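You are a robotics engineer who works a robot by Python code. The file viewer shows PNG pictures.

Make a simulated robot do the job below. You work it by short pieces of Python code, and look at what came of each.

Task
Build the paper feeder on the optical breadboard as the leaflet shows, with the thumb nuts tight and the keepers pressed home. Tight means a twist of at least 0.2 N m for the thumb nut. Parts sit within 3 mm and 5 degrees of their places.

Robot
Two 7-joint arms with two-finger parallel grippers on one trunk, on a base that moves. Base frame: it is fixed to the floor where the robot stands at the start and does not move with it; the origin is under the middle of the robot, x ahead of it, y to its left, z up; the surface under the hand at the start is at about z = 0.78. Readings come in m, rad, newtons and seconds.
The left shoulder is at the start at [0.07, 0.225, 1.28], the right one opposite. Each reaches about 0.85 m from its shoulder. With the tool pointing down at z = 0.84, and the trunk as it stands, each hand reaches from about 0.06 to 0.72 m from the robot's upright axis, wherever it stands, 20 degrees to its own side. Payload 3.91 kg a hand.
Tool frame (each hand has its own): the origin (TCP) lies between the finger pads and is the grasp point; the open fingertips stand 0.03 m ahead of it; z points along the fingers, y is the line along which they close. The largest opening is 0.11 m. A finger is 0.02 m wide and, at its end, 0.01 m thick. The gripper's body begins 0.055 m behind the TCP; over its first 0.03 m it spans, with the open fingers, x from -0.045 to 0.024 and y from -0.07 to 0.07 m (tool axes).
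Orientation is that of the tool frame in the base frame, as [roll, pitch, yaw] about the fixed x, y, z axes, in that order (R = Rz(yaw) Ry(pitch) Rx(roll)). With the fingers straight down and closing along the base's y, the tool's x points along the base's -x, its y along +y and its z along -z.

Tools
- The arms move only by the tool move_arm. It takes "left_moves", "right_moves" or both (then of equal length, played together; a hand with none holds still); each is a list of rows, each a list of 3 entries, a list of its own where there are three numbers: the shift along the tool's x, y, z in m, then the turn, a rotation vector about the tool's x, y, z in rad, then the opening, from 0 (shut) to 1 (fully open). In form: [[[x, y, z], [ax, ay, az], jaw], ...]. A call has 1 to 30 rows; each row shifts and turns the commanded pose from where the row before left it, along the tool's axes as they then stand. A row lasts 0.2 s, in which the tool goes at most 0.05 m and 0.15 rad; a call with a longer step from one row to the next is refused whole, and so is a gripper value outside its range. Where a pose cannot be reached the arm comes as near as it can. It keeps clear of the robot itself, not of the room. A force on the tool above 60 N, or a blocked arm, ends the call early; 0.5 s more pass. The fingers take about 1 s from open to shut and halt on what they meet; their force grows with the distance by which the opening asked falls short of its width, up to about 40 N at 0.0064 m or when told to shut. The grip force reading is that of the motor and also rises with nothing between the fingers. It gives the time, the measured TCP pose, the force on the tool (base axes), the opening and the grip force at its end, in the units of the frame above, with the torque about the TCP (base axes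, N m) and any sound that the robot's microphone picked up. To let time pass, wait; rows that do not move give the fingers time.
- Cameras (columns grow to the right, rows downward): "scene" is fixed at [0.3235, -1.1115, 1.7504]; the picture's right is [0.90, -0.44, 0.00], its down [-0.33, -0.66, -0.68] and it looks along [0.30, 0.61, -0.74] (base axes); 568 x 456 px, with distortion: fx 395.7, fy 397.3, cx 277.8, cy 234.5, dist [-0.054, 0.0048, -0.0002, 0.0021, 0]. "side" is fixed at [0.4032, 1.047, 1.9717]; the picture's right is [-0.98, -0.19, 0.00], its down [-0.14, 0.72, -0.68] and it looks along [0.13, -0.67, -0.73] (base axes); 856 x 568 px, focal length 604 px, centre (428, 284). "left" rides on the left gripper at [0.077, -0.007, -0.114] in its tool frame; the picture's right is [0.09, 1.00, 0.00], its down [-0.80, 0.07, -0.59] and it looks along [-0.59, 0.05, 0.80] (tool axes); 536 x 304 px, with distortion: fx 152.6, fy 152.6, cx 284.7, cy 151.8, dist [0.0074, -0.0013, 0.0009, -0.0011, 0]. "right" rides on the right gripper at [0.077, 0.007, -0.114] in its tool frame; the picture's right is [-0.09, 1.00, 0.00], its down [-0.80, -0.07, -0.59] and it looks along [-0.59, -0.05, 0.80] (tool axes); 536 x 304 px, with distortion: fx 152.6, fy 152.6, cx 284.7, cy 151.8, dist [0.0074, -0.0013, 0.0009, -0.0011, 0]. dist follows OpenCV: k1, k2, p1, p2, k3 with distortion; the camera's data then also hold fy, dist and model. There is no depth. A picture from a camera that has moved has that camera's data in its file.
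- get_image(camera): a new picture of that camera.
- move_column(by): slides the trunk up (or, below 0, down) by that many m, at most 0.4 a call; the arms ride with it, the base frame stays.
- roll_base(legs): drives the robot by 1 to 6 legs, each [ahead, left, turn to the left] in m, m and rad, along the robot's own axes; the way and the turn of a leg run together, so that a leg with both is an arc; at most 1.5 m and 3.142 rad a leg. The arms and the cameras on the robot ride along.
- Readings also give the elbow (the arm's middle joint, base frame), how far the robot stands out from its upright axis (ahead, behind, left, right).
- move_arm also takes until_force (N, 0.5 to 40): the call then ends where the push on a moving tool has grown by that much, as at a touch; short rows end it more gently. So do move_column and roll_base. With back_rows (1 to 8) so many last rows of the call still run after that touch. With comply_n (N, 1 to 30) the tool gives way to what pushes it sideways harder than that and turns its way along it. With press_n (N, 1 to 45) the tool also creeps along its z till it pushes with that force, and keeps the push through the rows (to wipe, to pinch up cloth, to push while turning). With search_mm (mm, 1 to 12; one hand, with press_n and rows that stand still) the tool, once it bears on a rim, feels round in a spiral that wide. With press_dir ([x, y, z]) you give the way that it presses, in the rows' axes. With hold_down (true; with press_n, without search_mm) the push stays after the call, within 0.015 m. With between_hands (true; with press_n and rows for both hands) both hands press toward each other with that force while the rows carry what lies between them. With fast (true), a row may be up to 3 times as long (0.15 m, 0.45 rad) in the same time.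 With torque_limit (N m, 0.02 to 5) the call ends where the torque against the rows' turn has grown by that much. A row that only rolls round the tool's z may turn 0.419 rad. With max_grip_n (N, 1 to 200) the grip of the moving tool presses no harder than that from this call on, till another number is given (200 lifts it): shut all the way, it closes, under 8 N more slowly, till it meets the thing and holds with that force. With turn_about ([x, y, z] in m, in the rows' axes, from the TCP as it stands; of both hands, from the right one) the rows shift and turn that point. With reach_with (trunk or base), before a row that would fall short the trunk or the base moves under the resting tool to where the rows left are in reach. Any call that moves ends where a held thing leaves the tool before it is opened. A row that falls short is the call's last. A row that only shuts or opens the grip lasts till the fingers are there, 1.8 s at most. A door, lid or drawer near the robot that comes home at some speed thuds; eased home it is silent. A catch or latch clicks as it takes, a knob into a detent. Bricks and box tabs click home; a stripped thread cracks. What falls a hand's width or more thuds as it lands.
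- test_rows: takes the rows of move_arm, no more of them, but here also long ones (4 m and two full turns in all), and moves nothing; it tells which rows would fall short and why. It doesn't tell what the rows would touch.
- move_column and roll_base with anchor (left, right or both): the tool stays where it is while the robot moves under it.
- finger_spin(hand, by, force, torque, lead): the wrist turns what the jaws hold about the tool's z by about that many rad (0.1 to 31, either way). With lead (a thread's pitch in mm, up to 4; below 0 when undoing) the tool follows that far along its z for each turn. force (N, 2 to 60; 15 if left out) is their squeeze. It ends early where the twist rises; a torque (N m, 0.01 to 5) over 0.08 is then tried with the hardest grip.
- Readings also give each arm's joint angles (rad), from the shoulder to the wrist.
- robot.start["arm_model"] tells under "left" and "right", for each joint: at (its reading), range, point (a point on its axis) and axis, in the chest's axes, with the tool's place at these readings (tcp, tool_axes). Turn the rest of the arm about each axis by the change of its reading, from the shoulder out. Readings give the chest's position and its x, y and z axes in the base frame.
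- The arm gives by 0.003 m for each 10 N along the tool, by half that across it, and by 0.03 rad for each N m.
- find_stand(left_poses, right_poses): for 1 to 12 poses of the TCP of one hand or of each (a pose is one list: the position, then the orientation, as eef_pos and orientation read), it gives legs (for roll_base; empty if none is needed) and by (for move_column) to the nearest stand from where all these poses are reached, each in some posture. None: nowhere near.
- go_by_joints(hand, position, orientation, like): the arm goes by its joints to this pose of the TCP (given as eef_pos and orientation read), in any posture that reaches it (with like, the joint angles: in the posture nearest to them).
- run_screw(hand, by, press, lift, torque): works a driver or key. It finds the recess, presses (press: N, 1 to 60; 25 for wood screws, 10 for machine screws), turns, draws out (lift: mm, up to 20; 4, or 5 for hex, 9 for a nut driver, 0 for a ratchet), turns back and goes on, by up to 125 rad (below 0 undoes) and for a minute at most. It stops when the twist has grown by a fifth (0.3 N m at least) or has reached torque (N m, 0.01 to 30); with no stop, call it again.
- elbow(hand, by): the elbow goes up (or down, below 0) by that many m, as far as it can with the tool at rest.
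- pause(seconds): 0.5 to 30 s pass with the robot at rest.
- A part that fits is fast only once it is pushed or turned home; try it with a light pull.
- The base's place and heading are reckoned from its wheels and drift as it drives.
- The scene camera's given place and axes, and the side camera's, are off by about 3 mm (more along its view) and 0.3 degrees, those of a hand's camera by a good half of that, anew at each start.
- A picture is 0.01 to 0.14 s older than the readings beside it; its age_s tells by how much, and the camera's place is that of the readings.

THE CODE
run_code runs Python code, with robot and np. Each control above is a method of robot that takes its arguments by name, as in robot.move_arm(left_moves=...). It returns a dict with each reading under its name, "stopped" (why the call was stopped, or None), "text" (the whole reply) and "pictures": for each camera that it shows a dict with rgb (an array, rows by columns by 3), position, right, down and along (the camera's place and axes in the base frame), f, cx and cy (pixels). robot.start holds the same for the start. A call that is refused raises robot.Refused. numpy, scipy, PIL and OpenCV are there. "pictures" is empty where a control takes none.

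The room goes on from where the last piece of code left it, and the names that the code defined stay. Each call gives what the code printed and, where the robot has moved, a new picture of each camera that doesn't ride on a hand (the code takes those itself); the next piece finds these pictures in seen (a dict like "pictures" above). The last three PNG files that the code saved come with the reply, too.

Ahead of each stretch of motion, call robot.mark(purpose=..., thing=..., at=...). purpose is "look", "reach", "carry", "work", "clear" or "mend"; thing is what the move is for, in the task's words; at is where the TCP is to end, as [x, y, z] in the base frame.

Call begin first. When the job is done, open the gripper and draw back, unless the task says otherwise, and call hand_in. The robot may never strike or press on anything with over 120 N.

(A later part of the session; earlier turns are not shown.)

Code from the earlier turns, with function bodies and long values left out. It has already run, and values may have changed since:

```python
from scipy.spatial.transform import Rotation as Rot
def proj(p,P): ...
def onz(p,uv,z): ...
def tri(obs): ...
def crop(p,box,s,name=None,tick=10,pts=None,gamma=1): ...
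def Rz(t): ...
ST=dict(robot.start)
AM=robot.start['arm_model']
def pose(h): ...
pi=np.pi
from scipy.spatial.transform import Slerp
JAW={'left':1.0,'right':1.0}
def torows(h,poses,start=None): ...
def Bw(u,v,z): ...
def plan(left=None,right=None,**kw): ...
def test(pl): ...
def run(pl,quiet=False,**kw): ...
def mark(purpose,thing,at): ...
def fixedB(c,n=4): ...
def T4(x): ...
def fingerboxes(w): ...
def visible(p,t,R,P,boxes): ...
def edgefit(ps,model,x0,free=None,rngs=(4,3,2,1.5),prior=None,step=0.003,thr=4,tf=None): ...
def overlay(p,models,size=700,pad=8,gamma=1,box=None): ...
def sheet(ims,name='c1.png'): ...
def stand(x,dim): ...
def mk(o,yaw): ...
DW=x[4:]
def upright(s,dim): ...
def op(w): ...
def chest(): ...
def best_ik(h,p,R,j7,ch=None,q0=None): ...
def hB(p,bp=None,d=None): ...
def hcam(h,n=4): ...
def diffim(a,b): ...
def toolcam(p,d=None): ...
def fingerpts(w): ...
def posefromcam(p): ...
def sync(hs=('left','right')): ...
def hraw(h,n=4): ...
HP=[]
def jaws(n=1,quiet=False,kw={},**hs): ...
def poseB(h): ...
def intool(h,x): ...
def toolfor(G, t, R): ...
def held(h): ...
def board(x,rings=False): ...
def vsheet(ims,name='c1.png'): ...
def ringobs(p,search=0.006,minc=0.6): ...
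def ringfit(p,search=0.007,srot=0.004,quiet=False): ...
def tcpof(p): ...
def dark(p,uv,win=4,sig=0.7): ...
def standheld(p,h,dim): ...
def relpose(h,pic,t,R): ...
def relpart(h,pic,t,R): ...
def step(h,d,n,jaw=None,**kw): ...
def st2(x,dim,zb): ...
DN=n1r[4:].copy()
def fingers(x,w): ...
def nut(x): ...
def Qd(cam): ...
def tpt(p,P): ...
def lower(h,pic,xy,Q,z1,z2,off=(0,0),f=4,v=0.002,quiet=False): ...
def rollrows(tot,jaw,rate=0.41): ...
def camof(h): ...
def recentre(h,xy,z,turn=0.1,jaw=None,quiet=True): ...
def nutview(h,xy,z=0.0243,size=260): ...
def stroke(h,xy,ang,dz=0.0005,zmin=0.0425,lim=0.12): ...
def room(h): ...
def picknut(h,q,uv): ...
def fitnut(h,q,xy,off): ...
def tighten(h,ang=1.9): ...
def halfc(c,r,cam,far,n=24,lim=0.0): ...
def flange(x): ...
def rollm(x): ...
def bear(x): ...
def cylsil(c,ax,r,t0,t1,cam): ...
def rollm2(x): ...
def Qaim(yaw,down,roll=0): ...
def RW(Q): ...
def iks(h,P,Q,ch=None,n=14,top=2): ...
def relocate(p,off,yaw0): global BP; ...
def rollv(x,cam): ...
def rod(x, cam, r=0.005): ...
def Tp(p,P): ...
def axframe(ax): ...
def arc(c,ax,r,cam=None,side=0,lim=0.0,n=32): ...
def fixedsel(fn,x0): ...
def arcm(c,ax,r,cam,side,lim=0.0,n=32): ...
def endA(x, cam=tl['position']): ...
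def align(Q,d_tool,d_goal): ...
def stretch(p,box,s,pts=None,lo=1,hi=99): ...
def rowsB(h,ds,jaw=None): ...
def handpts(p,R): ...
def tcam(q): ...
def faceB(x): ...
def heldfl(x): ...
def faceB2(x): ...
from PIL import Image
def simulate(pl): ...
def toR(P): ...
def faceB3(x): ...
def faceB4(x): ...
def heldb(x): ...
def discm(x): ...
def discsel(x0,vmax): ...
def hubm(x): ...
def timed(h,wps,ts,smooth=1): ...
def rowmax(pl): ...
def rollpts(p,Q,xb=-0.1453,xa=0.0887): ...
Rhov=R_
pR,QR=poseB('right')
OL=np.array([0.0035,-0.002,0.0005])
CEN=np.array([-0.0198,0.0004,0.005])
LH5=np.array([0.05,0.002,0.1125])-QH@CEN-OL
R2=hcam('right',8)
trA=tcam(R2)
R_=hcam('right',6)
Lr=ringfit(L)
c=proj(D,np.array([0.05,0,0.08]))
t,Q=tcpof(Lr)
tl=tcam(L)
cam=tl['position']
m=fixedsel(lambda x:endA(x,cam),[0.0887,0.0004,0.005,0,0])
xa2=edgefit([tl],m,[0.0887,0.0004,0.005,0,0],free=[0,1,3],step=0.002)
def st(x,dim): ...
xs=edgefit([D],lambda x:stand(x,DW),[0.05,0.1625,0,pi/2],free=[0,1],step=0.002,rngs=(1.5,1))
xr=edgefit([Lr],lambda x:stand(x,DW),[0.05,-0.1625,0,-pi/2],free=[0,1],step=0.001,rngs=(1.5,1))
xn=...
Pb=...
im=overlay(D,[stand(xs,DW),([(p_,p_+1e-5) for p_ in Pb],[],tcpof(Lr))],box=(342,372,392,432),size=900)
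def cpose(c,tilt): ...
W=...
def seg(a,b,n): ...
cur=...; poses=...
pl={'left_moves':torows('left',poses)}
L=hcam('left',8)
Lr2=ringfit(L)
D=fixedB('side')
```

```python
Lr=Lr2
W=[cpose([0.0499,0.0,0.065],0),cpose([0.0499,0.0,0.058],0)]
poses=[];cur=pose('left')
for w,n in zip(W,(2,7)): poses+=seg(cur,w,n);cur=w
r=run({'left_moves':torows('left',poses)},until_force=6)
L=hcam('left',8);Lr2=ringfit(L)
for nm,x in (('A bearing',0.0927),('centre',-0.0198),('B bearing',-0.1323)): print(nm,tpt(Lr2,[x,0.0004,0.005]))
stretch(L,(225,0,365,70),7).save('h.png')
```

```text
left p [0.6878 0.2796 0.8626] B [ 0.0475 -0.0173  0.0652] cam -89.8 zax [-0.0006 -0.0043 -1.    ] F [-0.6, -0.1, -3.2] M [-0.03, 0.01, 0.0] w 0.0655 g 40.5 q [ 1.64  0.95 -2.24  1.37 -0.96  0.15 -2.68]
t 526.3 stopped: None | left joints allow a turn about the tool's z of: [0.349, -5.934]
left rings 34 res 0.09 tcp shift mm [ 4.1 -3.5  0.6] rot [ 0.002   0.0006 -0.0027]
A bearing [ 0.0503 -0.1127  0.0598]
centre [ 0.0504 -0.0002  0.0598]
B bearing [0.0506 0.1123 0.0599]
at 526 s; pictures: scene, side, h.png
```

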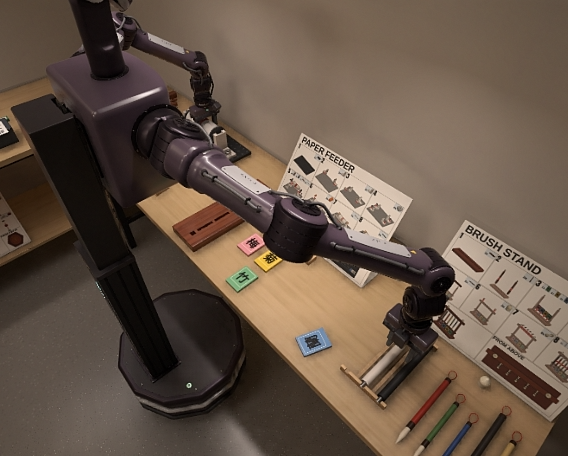

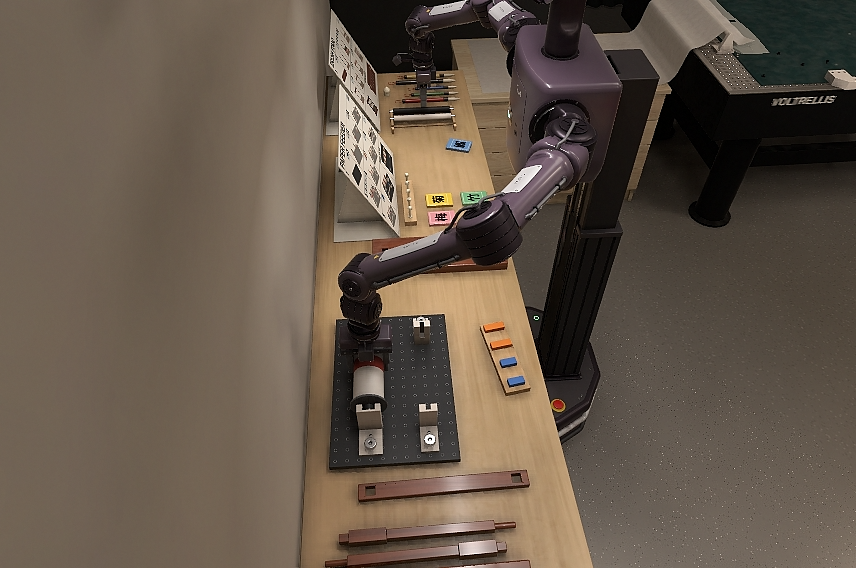

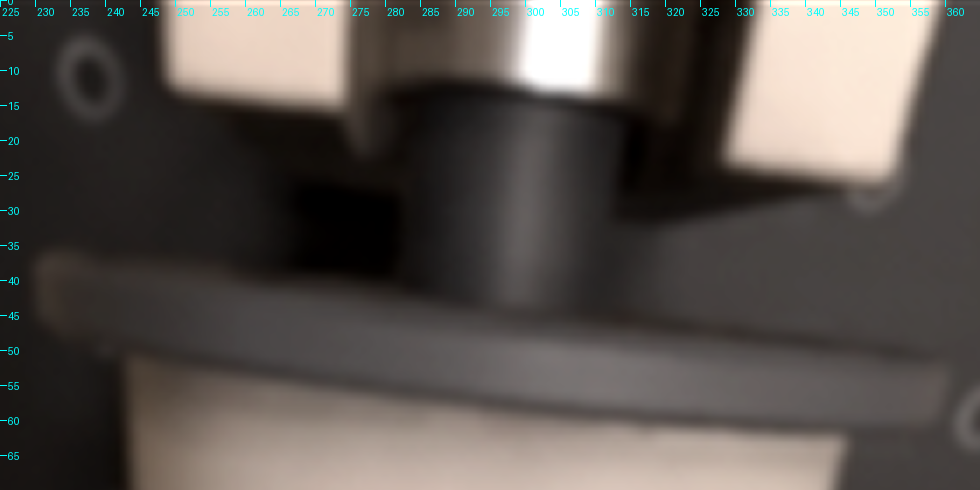

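```python
D=fixedB('side',8);crop(D,(470,312,540,402),10,'d.png')
kp=np.array([-0.27,-0.05,0.0]);out=[]
for i,p_ in enumerate(HP[-22:]):
    q_=hB(p_,p_['bp']);uv=proj(q_,np.array([[-0.26,-0.13,0],[-0.28,0.03,0]]));print(p_['id'],p_['name'],q_['position'],np.round(uv).ravel())
q_=Rhov;stretch(q_,(10,85,100,160),10).save('h.png')
```

```text
137 left [-0.0859 -0.1153  0.1859] [100.  21.  nan  nan]
138 right [-0.1009 -0.4435  0.1884] [210. 126. 216.  97.]
139 right [-0.0824 -0.9715  0.1685] [nan nan nan nan]
140 right [-0.0835 -0.9697  0.1359] [nan nan nan nan]
141 right [-0.0841 -0.9703  0.1267] [nan nan nan nan]
142 right [-0.106  -0.4971  0.1937] [217. 114. 221.  90.]
143 right [-0.1023 -0.4675  0.1898] [212. 120. 218.  93.]
144 right [-0.0027 -0.2571  0.1635] [ 37. 115.  nan  nan]
145 left [ 0.0082 -0.079   0.2751] [305. 173. 242. 178.]
146 right [-0.0047 -0.2549  0.1333] [ -5. 128.  nan  nan]
147 right [-0.0045 -0.2552  0.1264] [-17. 131.  nan  nan]
148 left [-0.0889 -0.3355  0.216 ] [374. 191. 363. 241.]
149 right [-0.1008 -0.5126  0.1995] [218. 114. 222.  91.]
150 left [-0.086  -0.3151  0.2143] [379. 183. 367. 237.]
151 right [-0.1014 -0.514   0.1983] [218. 113. 222.  90.]
152 right [-0.0986 -0.4756  0.1929] [213. 119. 219.  93.]
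153 left [-0.086  -0.3167  0.2143] [378. 185. 367. 238.]
154 right [-0.0997 -0.4753  0.1936] [214. 120. 219.  94.]
155 left [ 0.0513 -0.1009  0.2249] [572.  18. 465. 138.]
156 right [-0.0619 -1.142   0.1982] [nan nan nan nan]
157 left [ 0.0538 -0.0929  0.1859] [619.  30. 491. 161.]
158 left [ 0.0538 -0.0934  0.1791] [628.  30. 495. 163.]
at 526 s; pictures: d.png, h.png
```

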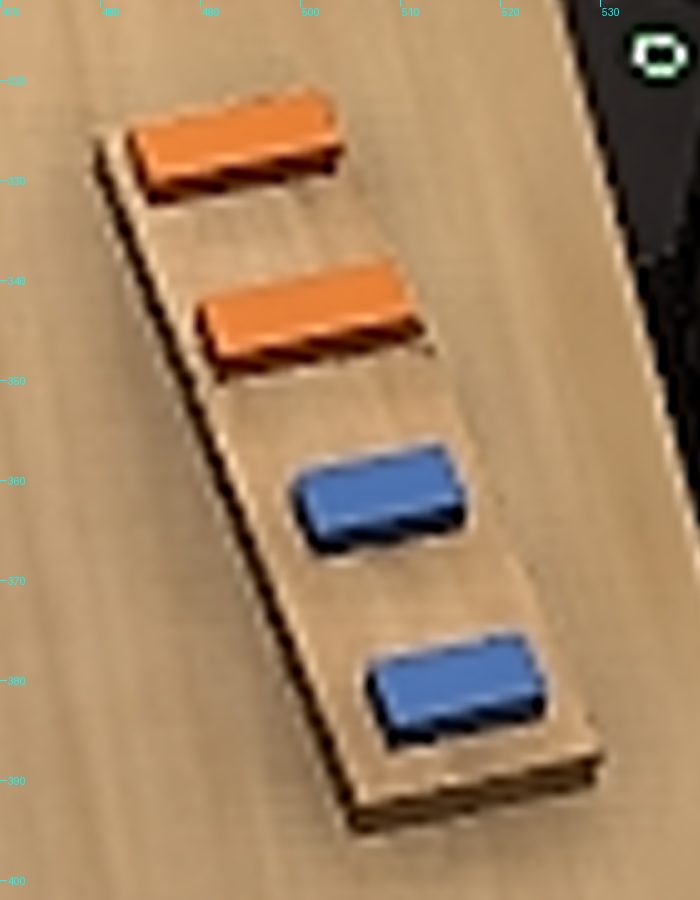

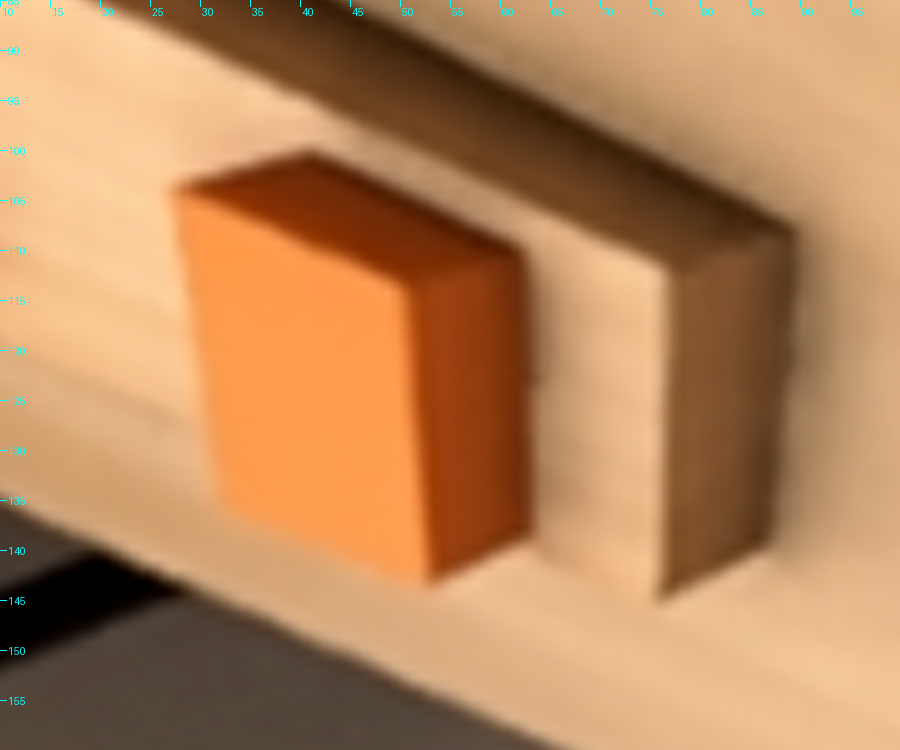

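```python
def boxm(x):  # u,v,yaw,L,W,ztop,zbot
    l,w,zt,zb=x[3]/2,x[4]/2,x[5],x[6];A=lambda *a:np.array(a,float);C=[(-l,-w),(l,-w),(l,w),(-l,w)];E=[]
    for i in range(4): E+=[(A(*C[i],zt),A(*C[(i+1)%4],zt)),(A(*C[i],zb),A(*C[(i+1)%4],zb)),(A(*C[i],zb),A(*C[i],zt))]
    return E,[([-l,-w,zb],[l,w,zt])],(np.array([x[0],x[1],0]),Rz(x[2]))
Rh=ringfit(Rhov)
X,_=tri([(Rh,np.array([50.7,113.5])),(D,np.array([482.7,324.3]))]);print(X,_)
X2,_=tri([(Rh,np.array([27.,103.8])),(D,np.array([485.,329.8]))]);print(X2,_)
KP=[]
for px in [(493.3,325.5),(500.7,343.),(507.8,360.8),(515.5,380.)]:
    KP.append(onz(D,np.array(px),X[2]));print(KP[-1])
P155=ringfit(hB(HP[155]));P143=ringfit(hB(HP[143]),quiet=False);P137=ringfit(hB(HP[137]))
k0=edgefit([D,Rh],boxm,[KP[0][0],KP[0][1],0.2,0.049,0.018,X[2],X[2]-0.01],step=0.002,rngs=(3,2,1.5,1))
k1=edgefit([D],boxm,np.r_[KP[1][:2],k0[2:]],free=[0,1,2],step=0.002,rngs=(1.5,1))
k2=edgefit([D,P155],boxm,np.r_[KP[2][:2],k0[2],0.037,k0[4:]],free=[0,1,2,3,4,5,6],step=0.002,rngs=(3,2,1.5,1))
k3=edgefit([D,P155],boxm,np.r_[KP[3][:2],k0[2],0.037,k0[4:]],free=[0,1,2,3,4,5,6],step=0.002,rngs=(3,2,1.5,1))
overlay(D,[boxm(k) for k in (k0,k1,k2,k3)],size=800).save('d.png');overlay(Rh,[boxm(k0)]).save('h.png');overlay(P155,[boxm(k2),boxm(k3)]).save('s.png')
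```

```text
too few rings 3
[-0.2295 -0.1479  0.0116] [array([-0. ,  0.4]), array([-0.1,  0.2])]
[-0.2333 -0.1308  0.0115] [array([ 0., -0.]), array([ 0., -0.])]
[-0.2555 -0.1429  0.0116]
[-0.2658 -0.0877  0.0116]
[-0.2747 -0.0344  0.0116]
[-0.284   0.0202  0.0116]
left rings 35 res 0.09 tcp shift mm [ 4.8 -2.9  0.9] rot [ 0.0059  0.0011 -0.0018]
right rings 17 res 0.23 tcp shift mm [ 0.9 -4.2  0.9] rot [-0.001  -0.001  -0.0041]
left rings 10 res 0.05 tcp shift mm [ 1.9 -2.3  0.5] rot [-0.0007  0.0014 -0.0025]
fit [-0.2558 -0.1431  0.1723  0.0488  0.0175  0.011   0.    ] n 218 med 0.13
fit [-0.2655 -0.089   0.1773  0.0488  0.0175  0.011   0.    ] n 107 med 0.13
fit [-0.2759 -0.0363  0.1666  0.0378  0.0175  0.0088 -0.0015] n 182 med 0.13
fit [-0.2853  0.018   0.1568  0.0377  0.0175  0.0088 -0.0012] n 183 med 0.12
at 526 s; pictures: d.png, h.png, s.png
```

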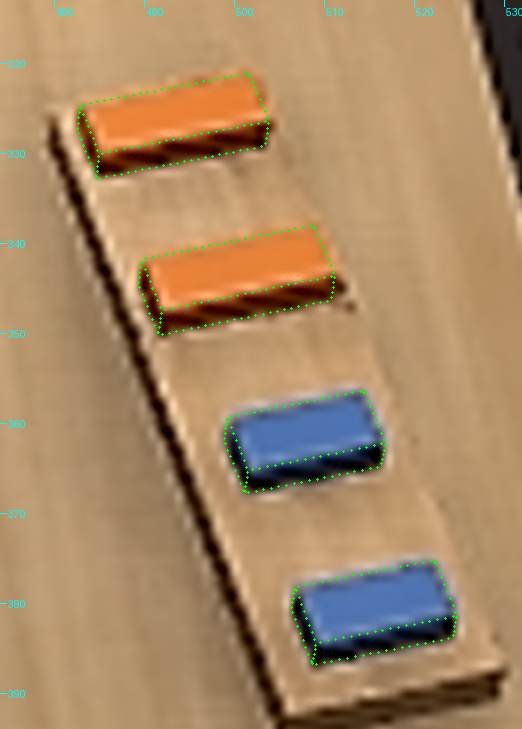

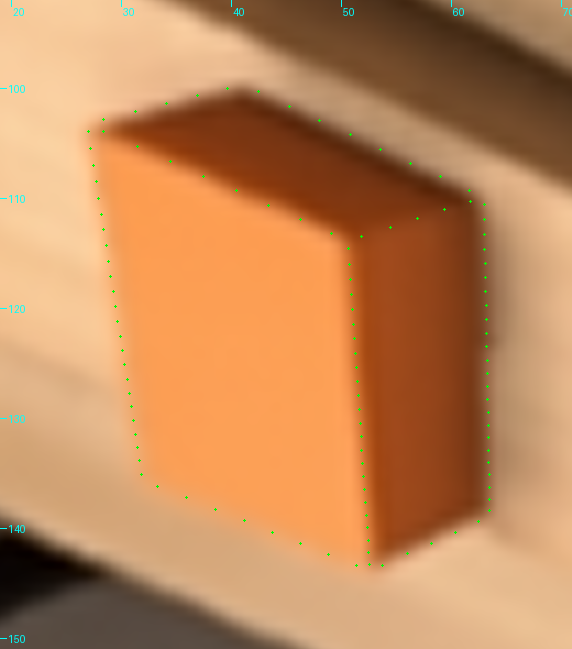

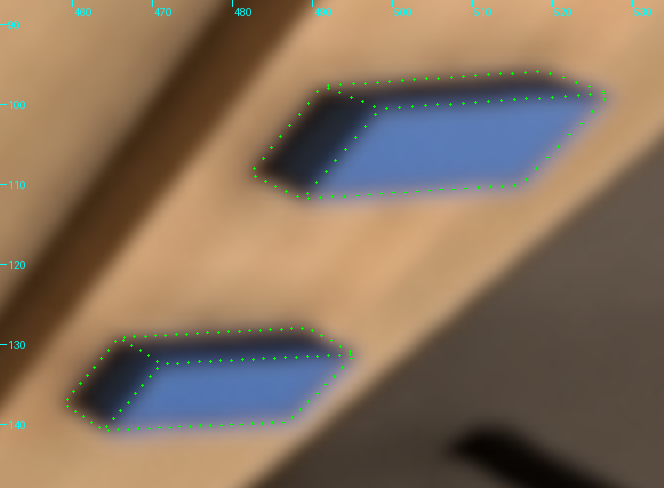

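```python
print(tri([(Rh,np.array([76.7,111.7])),(D,np.array([480.7,324.3]))]))
print('bottom corner',onz(Rh,np.array([89.5,107.5]),-0.019),'top at z:',[np.round(onz(Rh,np.array([76.7,111.7]),z),4) for z in (-0.009,-0.007,-0.004,0.0)])
for c_ in (-80,100):
    for k in (k0,k1,k2,k3): print(c_,k[:2],iks('left',[k[0],k[1],0.031],Qd(c_),top=1,n=8))
for c_ in (-90,90):
    for P_ in ([0.05,0.114,0.115],[0.05,-0.114,0.115],[-0.075,0.114,0.105],[-0.075,-0.114,0.105]): print(c_,P_,iks('left',P_,Qd(c_),top=1,n=8))
print(AM['left']['range'])
```

```text
(array([-0.2256, -0.1573, -0.0013]), [array([-0.1,  1.7]), array([-0.5,  0.6])])
bottom corner [-0.2282 -0.1548 -0.019 ] top at z: [array([-0.2334, -0.1522, -0.009 ]), array([-0.2307, -0.1534, -0.007 ]), array([-0.2267, -0.1552, -0.004 ]), array([-0.2214, -0.1577,  0.    ])]
-80 [-0.2558 -0.1431] [(np.float64(0.4), np.float64(0.21), array([-0.76, -0.07, -0.01,  2.3 ,  1.08, -1.5 ,  0.62]))]
-80 [-0.2655 -0.089 ] [(np.float64(0.2), np.float64(0.23), array([ 0.58,  1.64, -1.58,  2.29, -0.68, -0.53, -2.58]))]
-80 [-0.2759 -0.0363] [(np.float64(0.2), np.float64(0.29), array([ 0.28,  1.77, -1.36,  2.23, -0.53, -0.38, -2.71]))]
-80 [-0.2853  0.018 ] [(np.float64(0.1), np.float64(0.25), array([-0.12,  1.89, -1.11,  2.13, -0.32, -0.22, -2.75]))]
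100 [-0.2558 -0.1431] [(np.float64(0.3), np.float64(0.21), array([-0.76, -0.08, -0.01,  2.3 ,  1.08, -1.5 , -2.53]))]
100 [-0.2655 -0.089 ] [(np.float64(0.2), np.float64(0.23), array([ 0.85,  1.64, -1.84,  2.29, -0.69, -0.53,  0.55]))]
100 [-0.2759 -0.0363] [(np.float64(0.1), np.float64(0.29), array([ 0.69,  1.77, -1.73,  2.22, -0.59, -0.4 ,  0.39]))]
100 [-0.2853  0.018 ] [(np.float64(0.1), np.float64(0.4), array([ 1.05,  1.89, -2.03,  2.12, -0.64, -0.29,  0.21]))]
-90 [0.05, 0.114, 0.115] [(np.float64(0.1), np.float64(0.19), array([ 0.51,  0.39,  0.3 ,  1.14,  0.79, -1.82,  0.33]))]
-90 [0.05, -0.114, 0.115] [(np.float64(0.2), np.float64(0.18), array([ 1.46,  0.92, -1.76,  1.51, -1.29, -0.05, -2.55]))]
-90 [-0.075, 0.114, 0.105] [(np.float64(0.1), np.float64(0.35), array([-0.77,  2.22, -0.27,  1.64, -0.41,  0.38, -2.63]))]
-90 [-0.075, -0.114, 0.105] [(np.float64(0.2), np.float64(0.28), array([ 1.57,  1.21, -2.  ,  2.01, -1.18, -0.17, -2.38]))]
90 [0.05, 0.114, 0.115] [(np.float64(0.2), np.float64(0.24), array([ 1.51,  1.05, -1.92,  0.98, -1.22,  0.19, -0.03]))]
90 [0.05, -0.114, 0.115] [(np.float64(0.1), np.float64(0.36), array([ 1.71,  0.86, -2.15,  1.55, -1.1 ,  0.1 ,  0.69]))]
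90 [-0.075, 0.114, 0.105] [(np.float64(0.2), np.float64(0.41), array([-0.74,  2.14, -0.21,  1.63, -0.53,  0.35,  0.43]))]
90 [-0.075, -0.114, 0.105] [(np.float64(0.2), np.float64(0.21), array([ 1.36,  1.24, -1.74,  2.  , -1.26, -0.21,  0.73]))]
[[-1.15192, 2.96706], [-0.40143, 2.56563], [-2.56563, 2.56563], [0.03491, 2.51327], [-1.46608, 1.46608], [-2.00713, 2.00713], [-3.00197, 3.00197]]
at 526 s; pictures: none, as the robot has not moved
```

```python
def timedz(h,wps,ts,smooth=1):
    """tool-down path: wps (posB,camdeg,jaw) at rows ts; the turn is a pure roll"""
    p0,Q0=poseB(h);c0=np.degrees(np.arctan2(Q0[1,0],Q0[0,0]));P=[p0];C=[c0];J=[JAW[h]]
    for w in wps: P.append(P[-1] if w[0] is None else np.array(w[0],float));C.append(C[-1] if w[1] is None else w[1]);J.append(J[-1] if w[2] is None else w[2])
    T=np.r_[0,ts];P=np.array(P);N=int(T[-1]);out=[]
    for t in range(1,N+1):
        d=min(smooth,t,N-t);tt=np.linspace(t-d,t+d,9)
        out.append((Bw(*[np.interp(tt,T,P[:,k]).mean() for k in range(3)]),RW(Qd(np.interp(tt,T,C).mean())),float(np.interp(t,T,J))))
    rows=torows(h,out)
    for r_ in rows:
        if np.linalg.norm(r_[1])>0.145: r_[1]=[0,0,r_[1][2]]
    return rows
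pL,QL=poseB('left');KY=9.7
JAW['left']=op(0.088)
hk=np.array([k1[0],k1[1],0.066])-OL
pl={'left_moves':timedz('left',[(pL+[0,0,0.085],None,None),(hk+[0.03,0.005,0.06],80,op(0.07)),(hk,90+KY,op(0.068))],[3,13,16])}
JAW['left']=0
print(rowmax(pl));r=test(pl)
for p1,Q1 in simulate(pl)['left']: print(p1,round(float(np.degrees(np.arctan2(Q1[1,0],Q1[0,0])))),end=' | ')
```

```text
{'left_moves': (np.float64(0.0294), np.float64(0.297))}
16 rows
every row is in reach
[ 0.0467 -0.0165  0.0643] -90 | [ 0.0467 -0.0165  0.0926] -90 | [ 0.0467 -0.0165  0.1209] -90 | [ 0.0388 -0.0183  0.1407] -85 | [ 0.0181 -0.0231  0.1469] -73 | [-0.0104 -0.0296  0.1445] -56 | [-0.039  -0.0362  0.1421] -39 | [-0.0676 -0.0427  0.1398] -22 | [-0.0961 -0.0493  0.1374] -5 | [-0.1247 -0.0558  0.135 ] 12 | [-0.1533 -0.0623  0.1326] 29 | [-0.1818 -0.0689  0.1303] 46 | [-0.2104 -0.0754  0.1279] 63 | [-0.2338 -0.0806  0.1206] 77 | [-0.249  -0.0837  0.1055] 87 | [-0.259  -0.0853  0.0855] 93 | [-0.269  -0.087   0.0655] 100 |
at 526 s; pictures: scene, side
```

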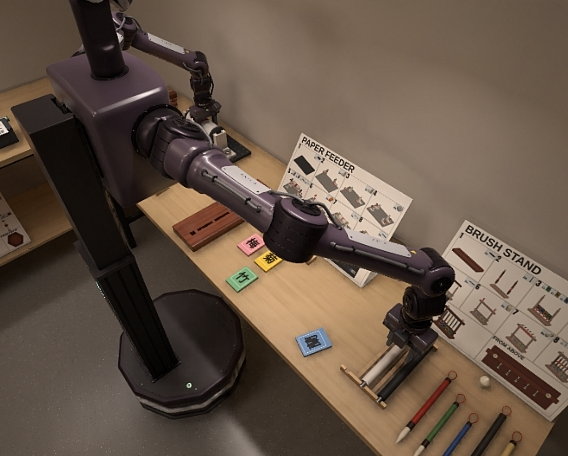

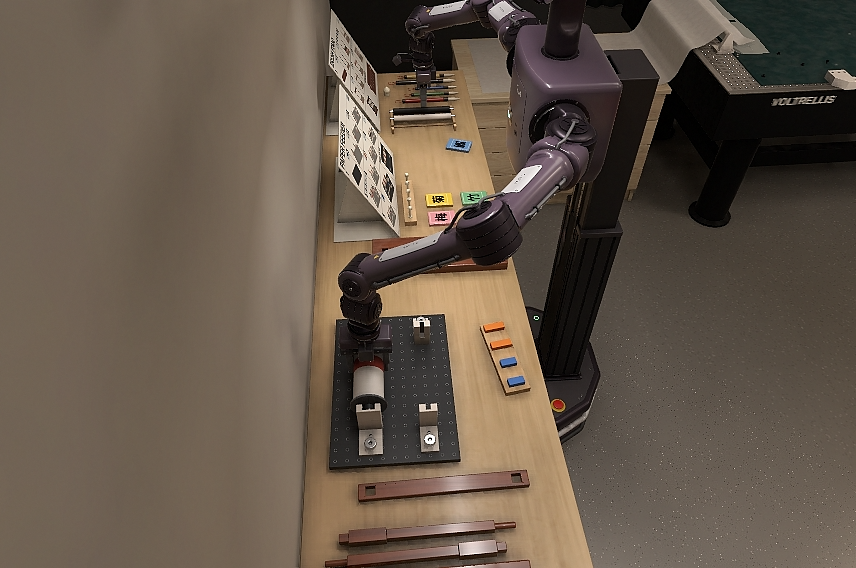

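```python
mark('clear','roll',Bw(*(pL+[0,0,0.085])));r=jaws(left=op(0.088),quiet=True);print(ST['left_grip_width'],ST['left_wrist_force'])
Lrel=hcam('left',8)
mark('reach','orange keeper',Bw(*hk))
try: r=run(pl)
except robot.Refused as e: print('REFUSED',e)
L=hcam('left',8);Lr=ringfit(L)
Image.fromarray(L['rgb'].astype(np.uint8)).resize((1072,608),Image.LANCZOS).save('h.png')
stretch(Lrel,(225,0,365,70),7).save('s.png')
D=fixedB('side',8);crop(D,(335,305,405,445),7,'d.png',gamma=0.8)
```

```text
0.0886 [0.5, -0.8, 0.0]
REFUSED row 4 steps farther than a row can; nothing moved
left rings 30 res 0.07 tcp shift mm [ 5.7 -2.1  0.6] rot [ 0.0035 -0.0017 -0.0036]
at 528 s; pictures: scene, side, h.png, s.png, d.png
```

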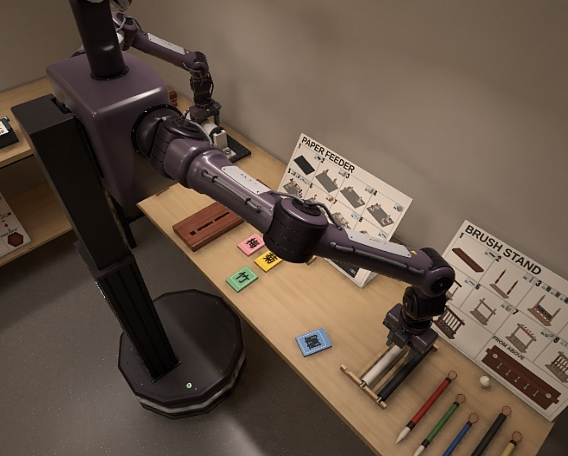

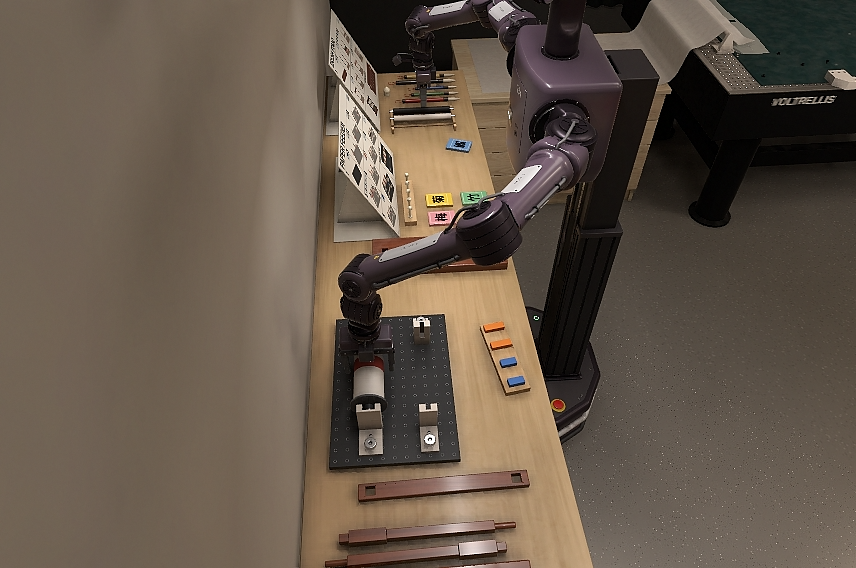

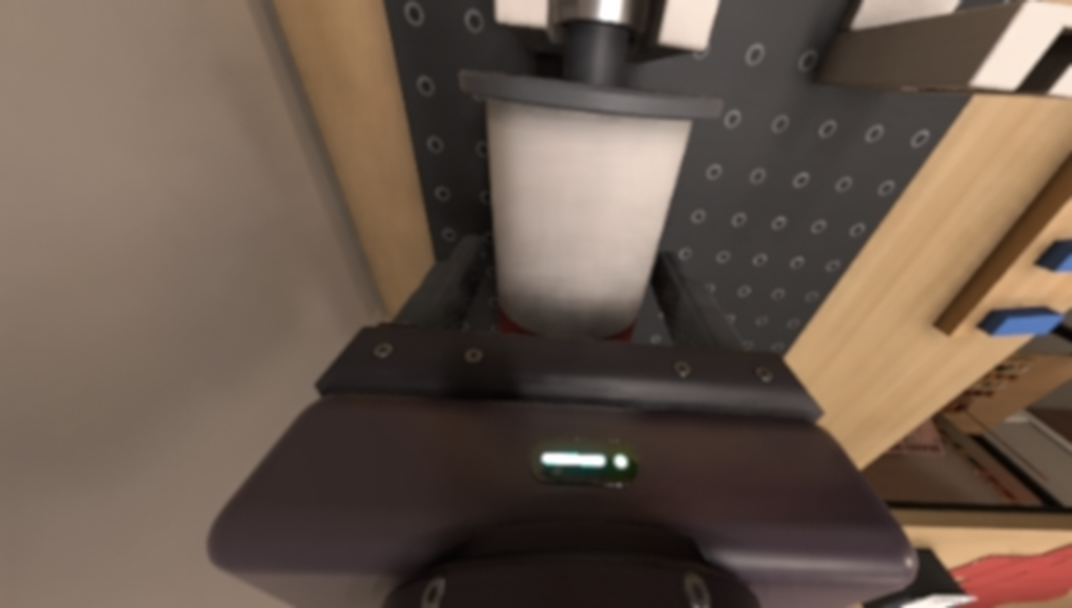

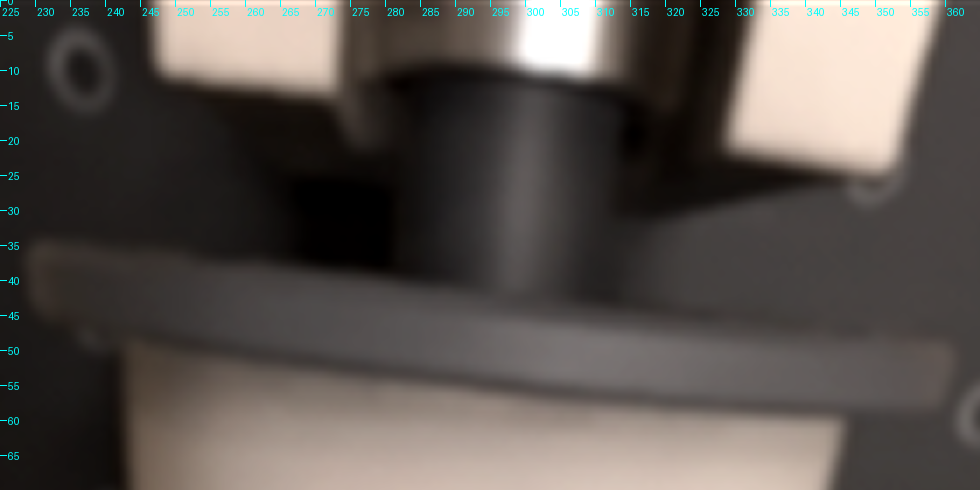

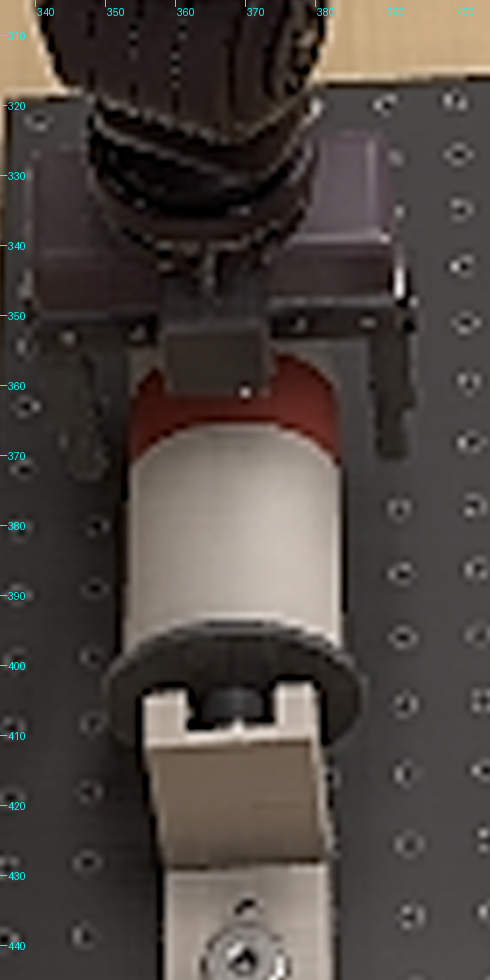

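```python
pL,QL=poseB('left')
pl={'left_moves':timedz('left',[(pL+[0,0,0.085],None,None),(hk+[0.02,0.003,0.05],72,op(0.07)),(hk,90+KY,op(0.068))],[3,23,27])}
print(rowmax(pl));r=test(pl)
if 'every row' in r['text']:
    mark('reach','orange keeper',Bw(*hk));r=run(pl)
    L=hcam('left',8);Lr=ringfit(L)
    Image.fromarray(L['rgb'].astype(np.uint8)).resize((1072,608),Image.LANCZOS).save('h.png')
    D=fixedB('side',8);crop(D,(335,305,405,445),7,'d.png',gamma=0.8)
    ka=edgefit([L],boxm,k1,free=[0,1,2],step=0.002,rngs=(4,3,2,1.5));kb=edgefit([L],boxm,k2,free=[0,1,2],step=0.002,rngs=(4,3,2,1.5))
    overlay(L,[boxm(ka),boxm(kb)],pad=25,size=900).save('s.png')
```

```text
{'left_moves': (np.float64(0.0283), np.float64(0.141))}
27 rows
every row is in reach
left p [0.3997 0.1356 0.862 ] B [-0.2672 -0.0861  0.0646] cam 99.7 zax [ 0.006   0.0027 -1.    ] F [-1.2, 0.6, 0.5] M [0.0, 0.0, -0.03] w 0.0687 g 0.0 q [ 1.3   1.81 -2.14  2.4  -0.87 -0.53  0.53]
t 534.0 stopped: None | left joints allow a turn about the tool's z of: [3.491, -2.443]
left rings 44 res 0.1 tcp shift mm [ 3.1 -1.3 -0.6] rot [-0.0031  0.0001 -0.0043]
fit [-0.2688 -0.0884  0.1797  0.0488  0.0175  0.011   0.    ] n 100 med 0.12
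fit [-0.2779 -0.0352  0.1802  0.0378  0.0175  0.0088 -0.0015] n 83 med 0.12
at 534 s; pictures: scene, side, h.png, d.png, s.png
```

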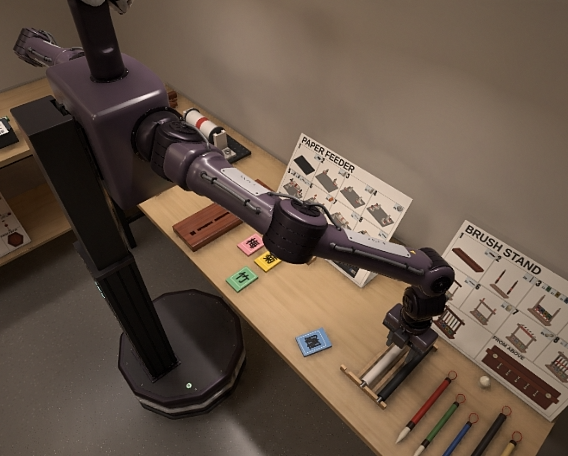

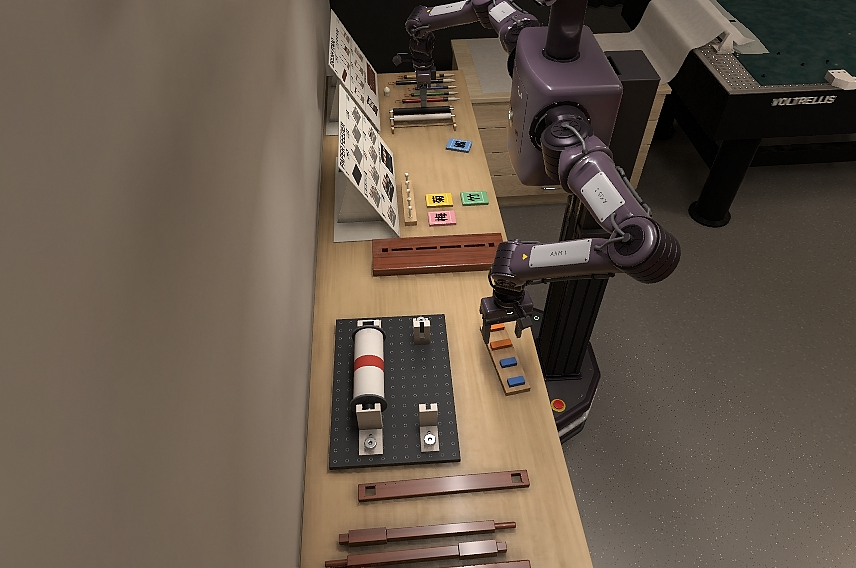

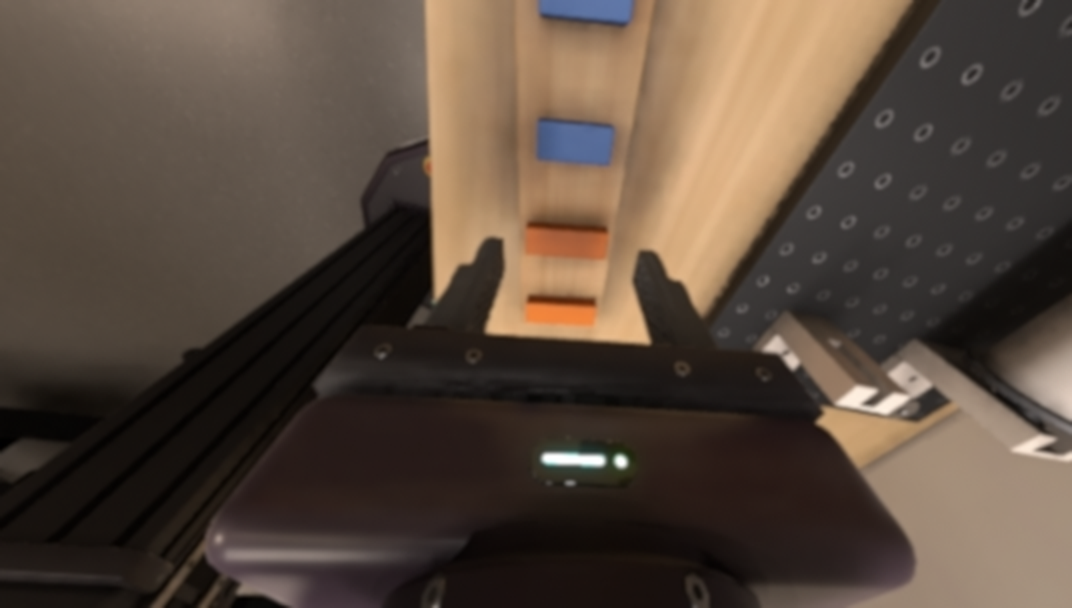

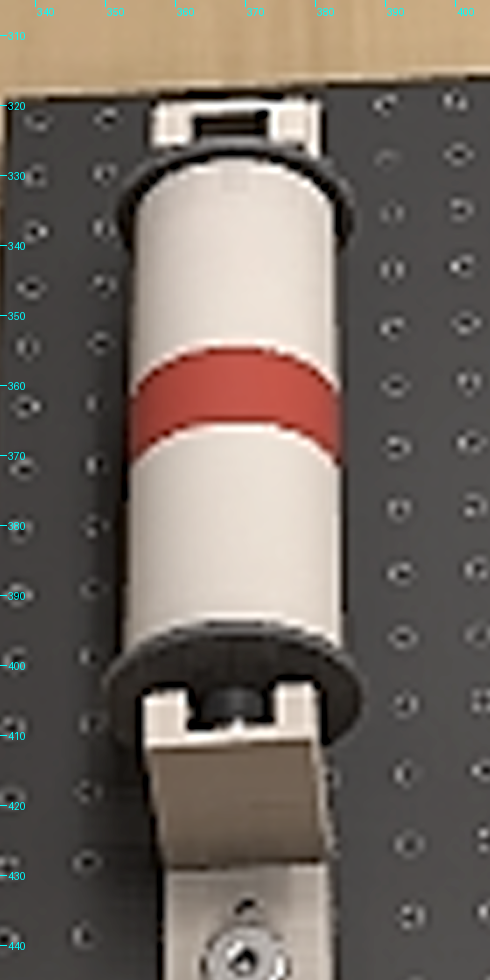

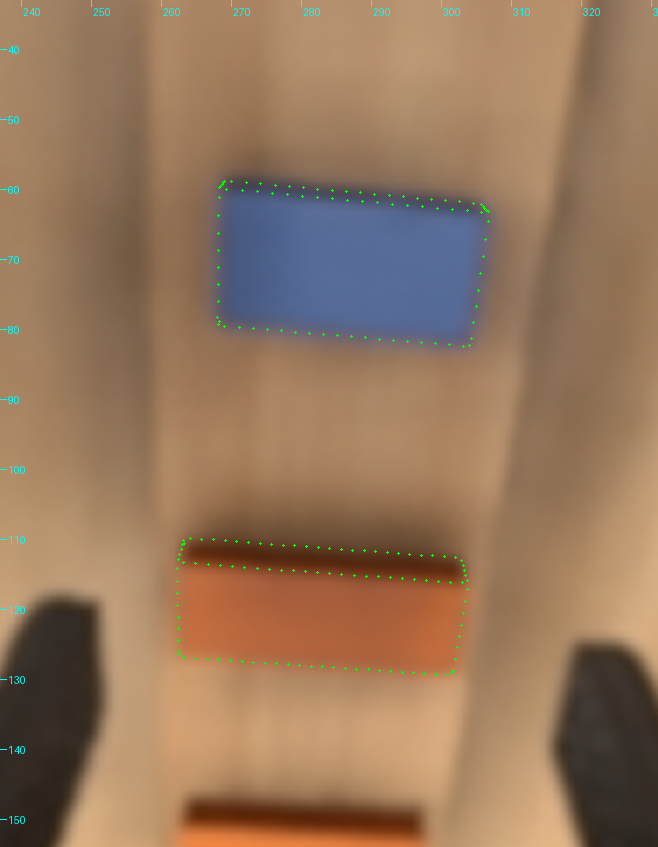

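```python
Lk=Lr
ka=edgefit([Lr,D],boxm,k1,step=0.002,rngs=(3,2,1.5,1))
kb=edgefit([Lr,D,P155],boxm,k2,step=0.002,rngs=(3,2,1.5,1))
ka_=edgefit([Lr],boxm,ka,free=[0,1,2],step=0.002,rngs=(2,1.5,1))
print(tcpof(Lr)[0])
# strip: fit its box from the side camera and hand pictures
xs_=edgefit([D,P155,Lr],boxm,[-0.2705,-0.062,0.175,0.058,0.205,-0.006,-0.019],free=[0,1,2,3,4,5],step=0.003,rngs=(4,3,2,1.5))
overlay(D,[boxm(xs_),boxm(ka)],size=800).save('d.png');overlay(P155,[boxm(xs_),boxm(kb)],size=800).save('s.png')
```

```text
fit [-0.2657 -0.0905  0.1762  0.0491  0.018   0.009  -0.0015] n 208 med 0.12
fit [-0.2751 -0.0363  0.1686  0.0375  0.0178  0.0092 -0.0011] n 263 med 0.21
fit [-0.2655 -0.0905  0.1765  0.0491  0.018   0.009  -0.0015] n 100 med 0.1
[-0.2643 -0.0862  0.0656]
fit [-0.2714 -0.0608  0.1726  0.0588  0.1989 -0.0037 -0.019 ] n 510 med 0.24
at 534 s; pictures: d.png, s.png
```

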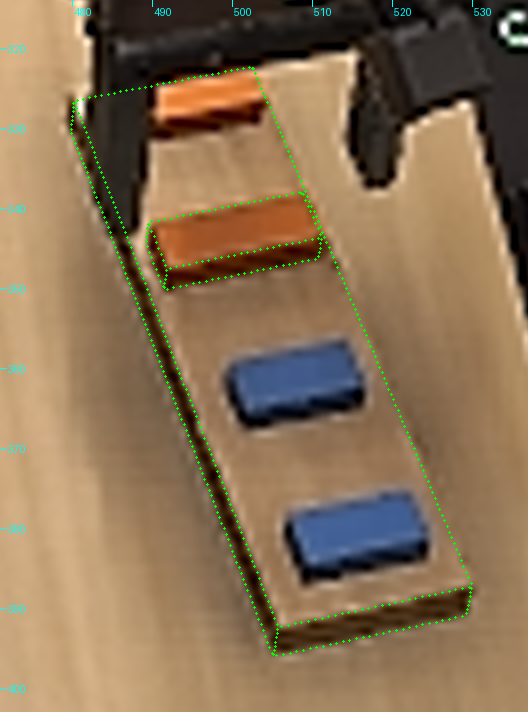

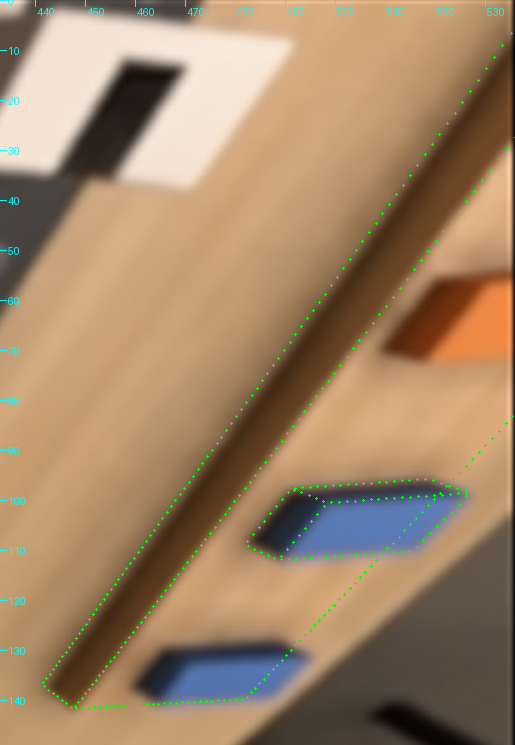

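```python
KY=10.0;Qk=Qd(90+KY)
a=relpose('left',Lr,[ka_[0],ka_[1],0.0298],Qk);a0=relpose('left',Lr,[ka_[0],ka_[1],0.048],Qk)
mark('reach','orange keeper',a[0])
r=run(plan(left=[(a0[0],a0[1],op(0.064)),(a[0],a[1],op(0.062))],vmax=0.015,blend=0.01),quiet=True)
L0=hcam('left',6);L0r=ringfit(L0);t0,Q0=tcpof(L0r);print(t0,Q0.T@(np.r_[ka_[:2],0.009]-t0))
r=jaws(left=0.0)
L=hcam('left',8);tl=tcam(L)
def heldk(x):  # top centre xyz, yaw, L, W, H  (tool frame)
    E,bx,_=boxm([0,0,0,x[4],x[5],0,-x[6]]);R0=np.array([[0,1,0],[1,0,0],[0,0,-1.]])
    R=Rz(x[3])@R0
    if len(x)>7: R=Rot.from_rotvec([x[7],x[8],0]).as_matrix()@R
    return E,bx,(np.array(x[:3]),R)
hk0=edgefit([tl],heldk,[0,0,0.0208,0,0.049,0.018,0.010],free=[0,1,3],step=0.002,rngs=(3,2,1.5))
overlay(tl,[heldk(hk0)],pad=20,size=900).save('h.png')
```

```text
left rings 28 res 0.07 tcp shift mm [ 1.9 -1.8  0.8] rot [-0.0004  0.0006 -0.0033]
[-0.2651 -0.0914  0.0296] [ 0.0009 -0.0002  0.0206]
left p [0.4007 0.1305 0.8264] B [-0.2675 -0.0913  0.029 ] cam 100.3 zax [ 0.0023 -0.0012 -1.    ] F [0.6, 0.7, -0.2] M [0.0, 0.05, 0.01] w 0.0486 g 40.2 q [ 1.16  1.67 -2.15  2.3  -0.7  -0.55  0.53]
t 536.6 stopped: None | left joints allow a turn about the tool's z of: [3.491, -2.443]
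fit [ 0.0013 -0.0001  0.0208  0.0008  0.049   0.018   0.01  ] n 103 med 0.11
at 537 s; pictures: scene, side, h.png
```

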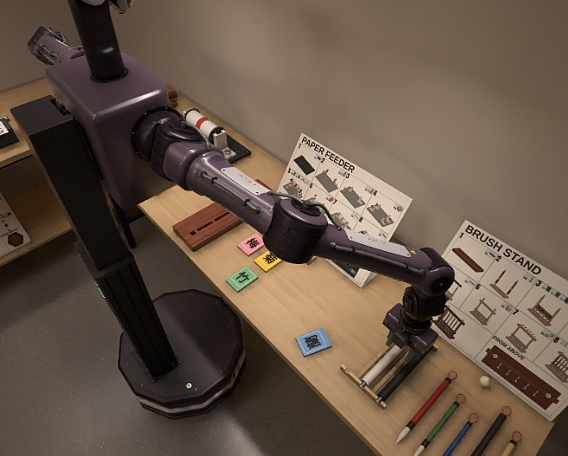

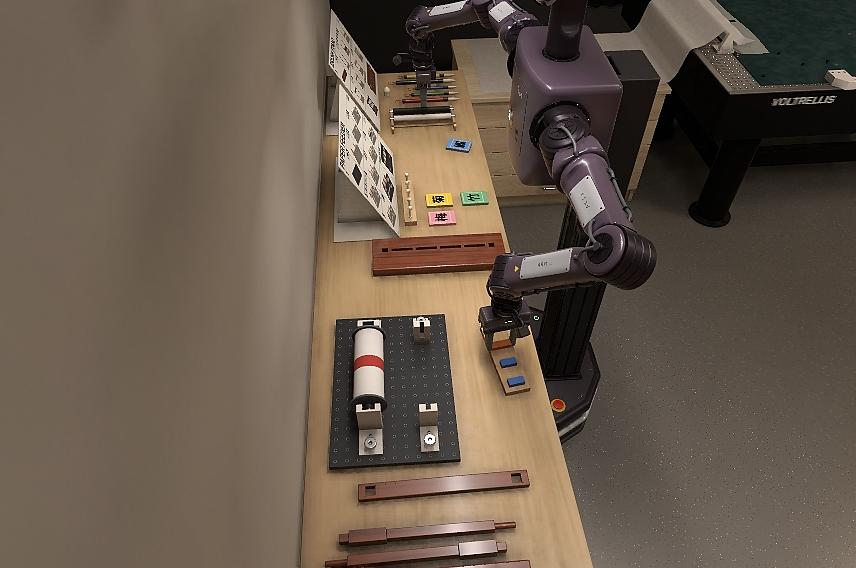

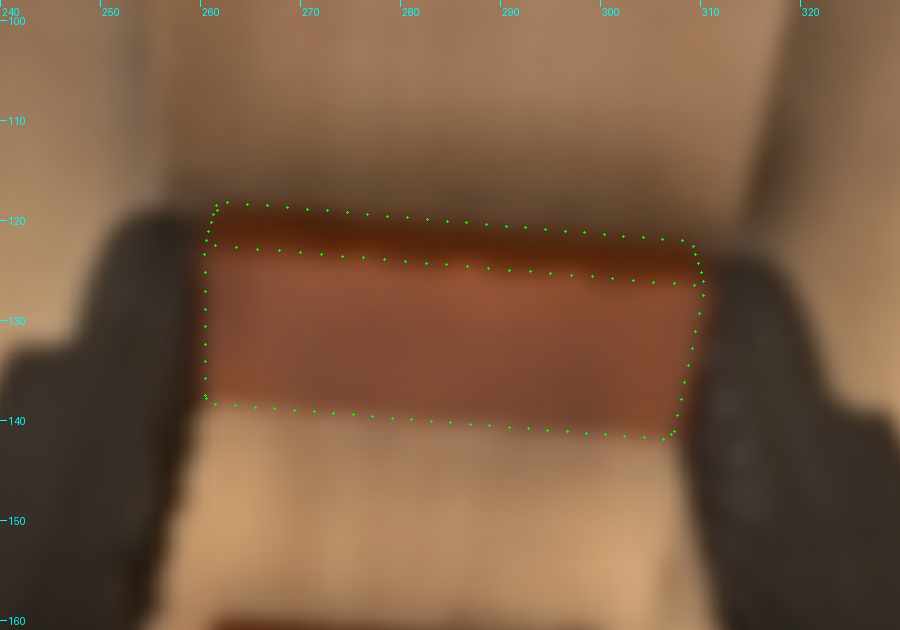

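```python
p,Rw=pose('left');mark('carry','orange keeper',Bw(0.05,0.114,0.135))
r=run({'left_moves':rowsB('left',[[0,0,0.006],[0,0,0.012],[0,0,0.018],[0.008,0.006,0.02],[0.012,0.009,0.014]])})
L=hcam('left',8);Lr=ringfit(L);tl=tcam(L)
stretch(L,(235,90,335,175),9).save('h.png')
D=fixedB('side',8);crop(D,(470,290,540,370),12,'d.png',gamma=0.8)
```

```text
left p [0.4163 0.1503 0.8936] B [-0.2475 -0.076   0.0962] cam 100.3 zax [ 0.0023 -0.0012 -1.    ] F [-0.7, -0.1, -1.1] M [0.02, 0.02, 0.03] w 0.0486 g 39.6 q [ 1.25  1.84 -1.92  2.42 -1.03 -0.41  0.62]
t 538.7 stopped: None | left joints allow a turn about the tool's z of: [3.665, -2.269]
left rings 55 res 0.12 tcp shift mm [ 2.7 -0.5 -0.4] rot [-0.0013 -0.0022 -0.0022]
at 539 s; pictures: scene, side, h.png, d.png
```

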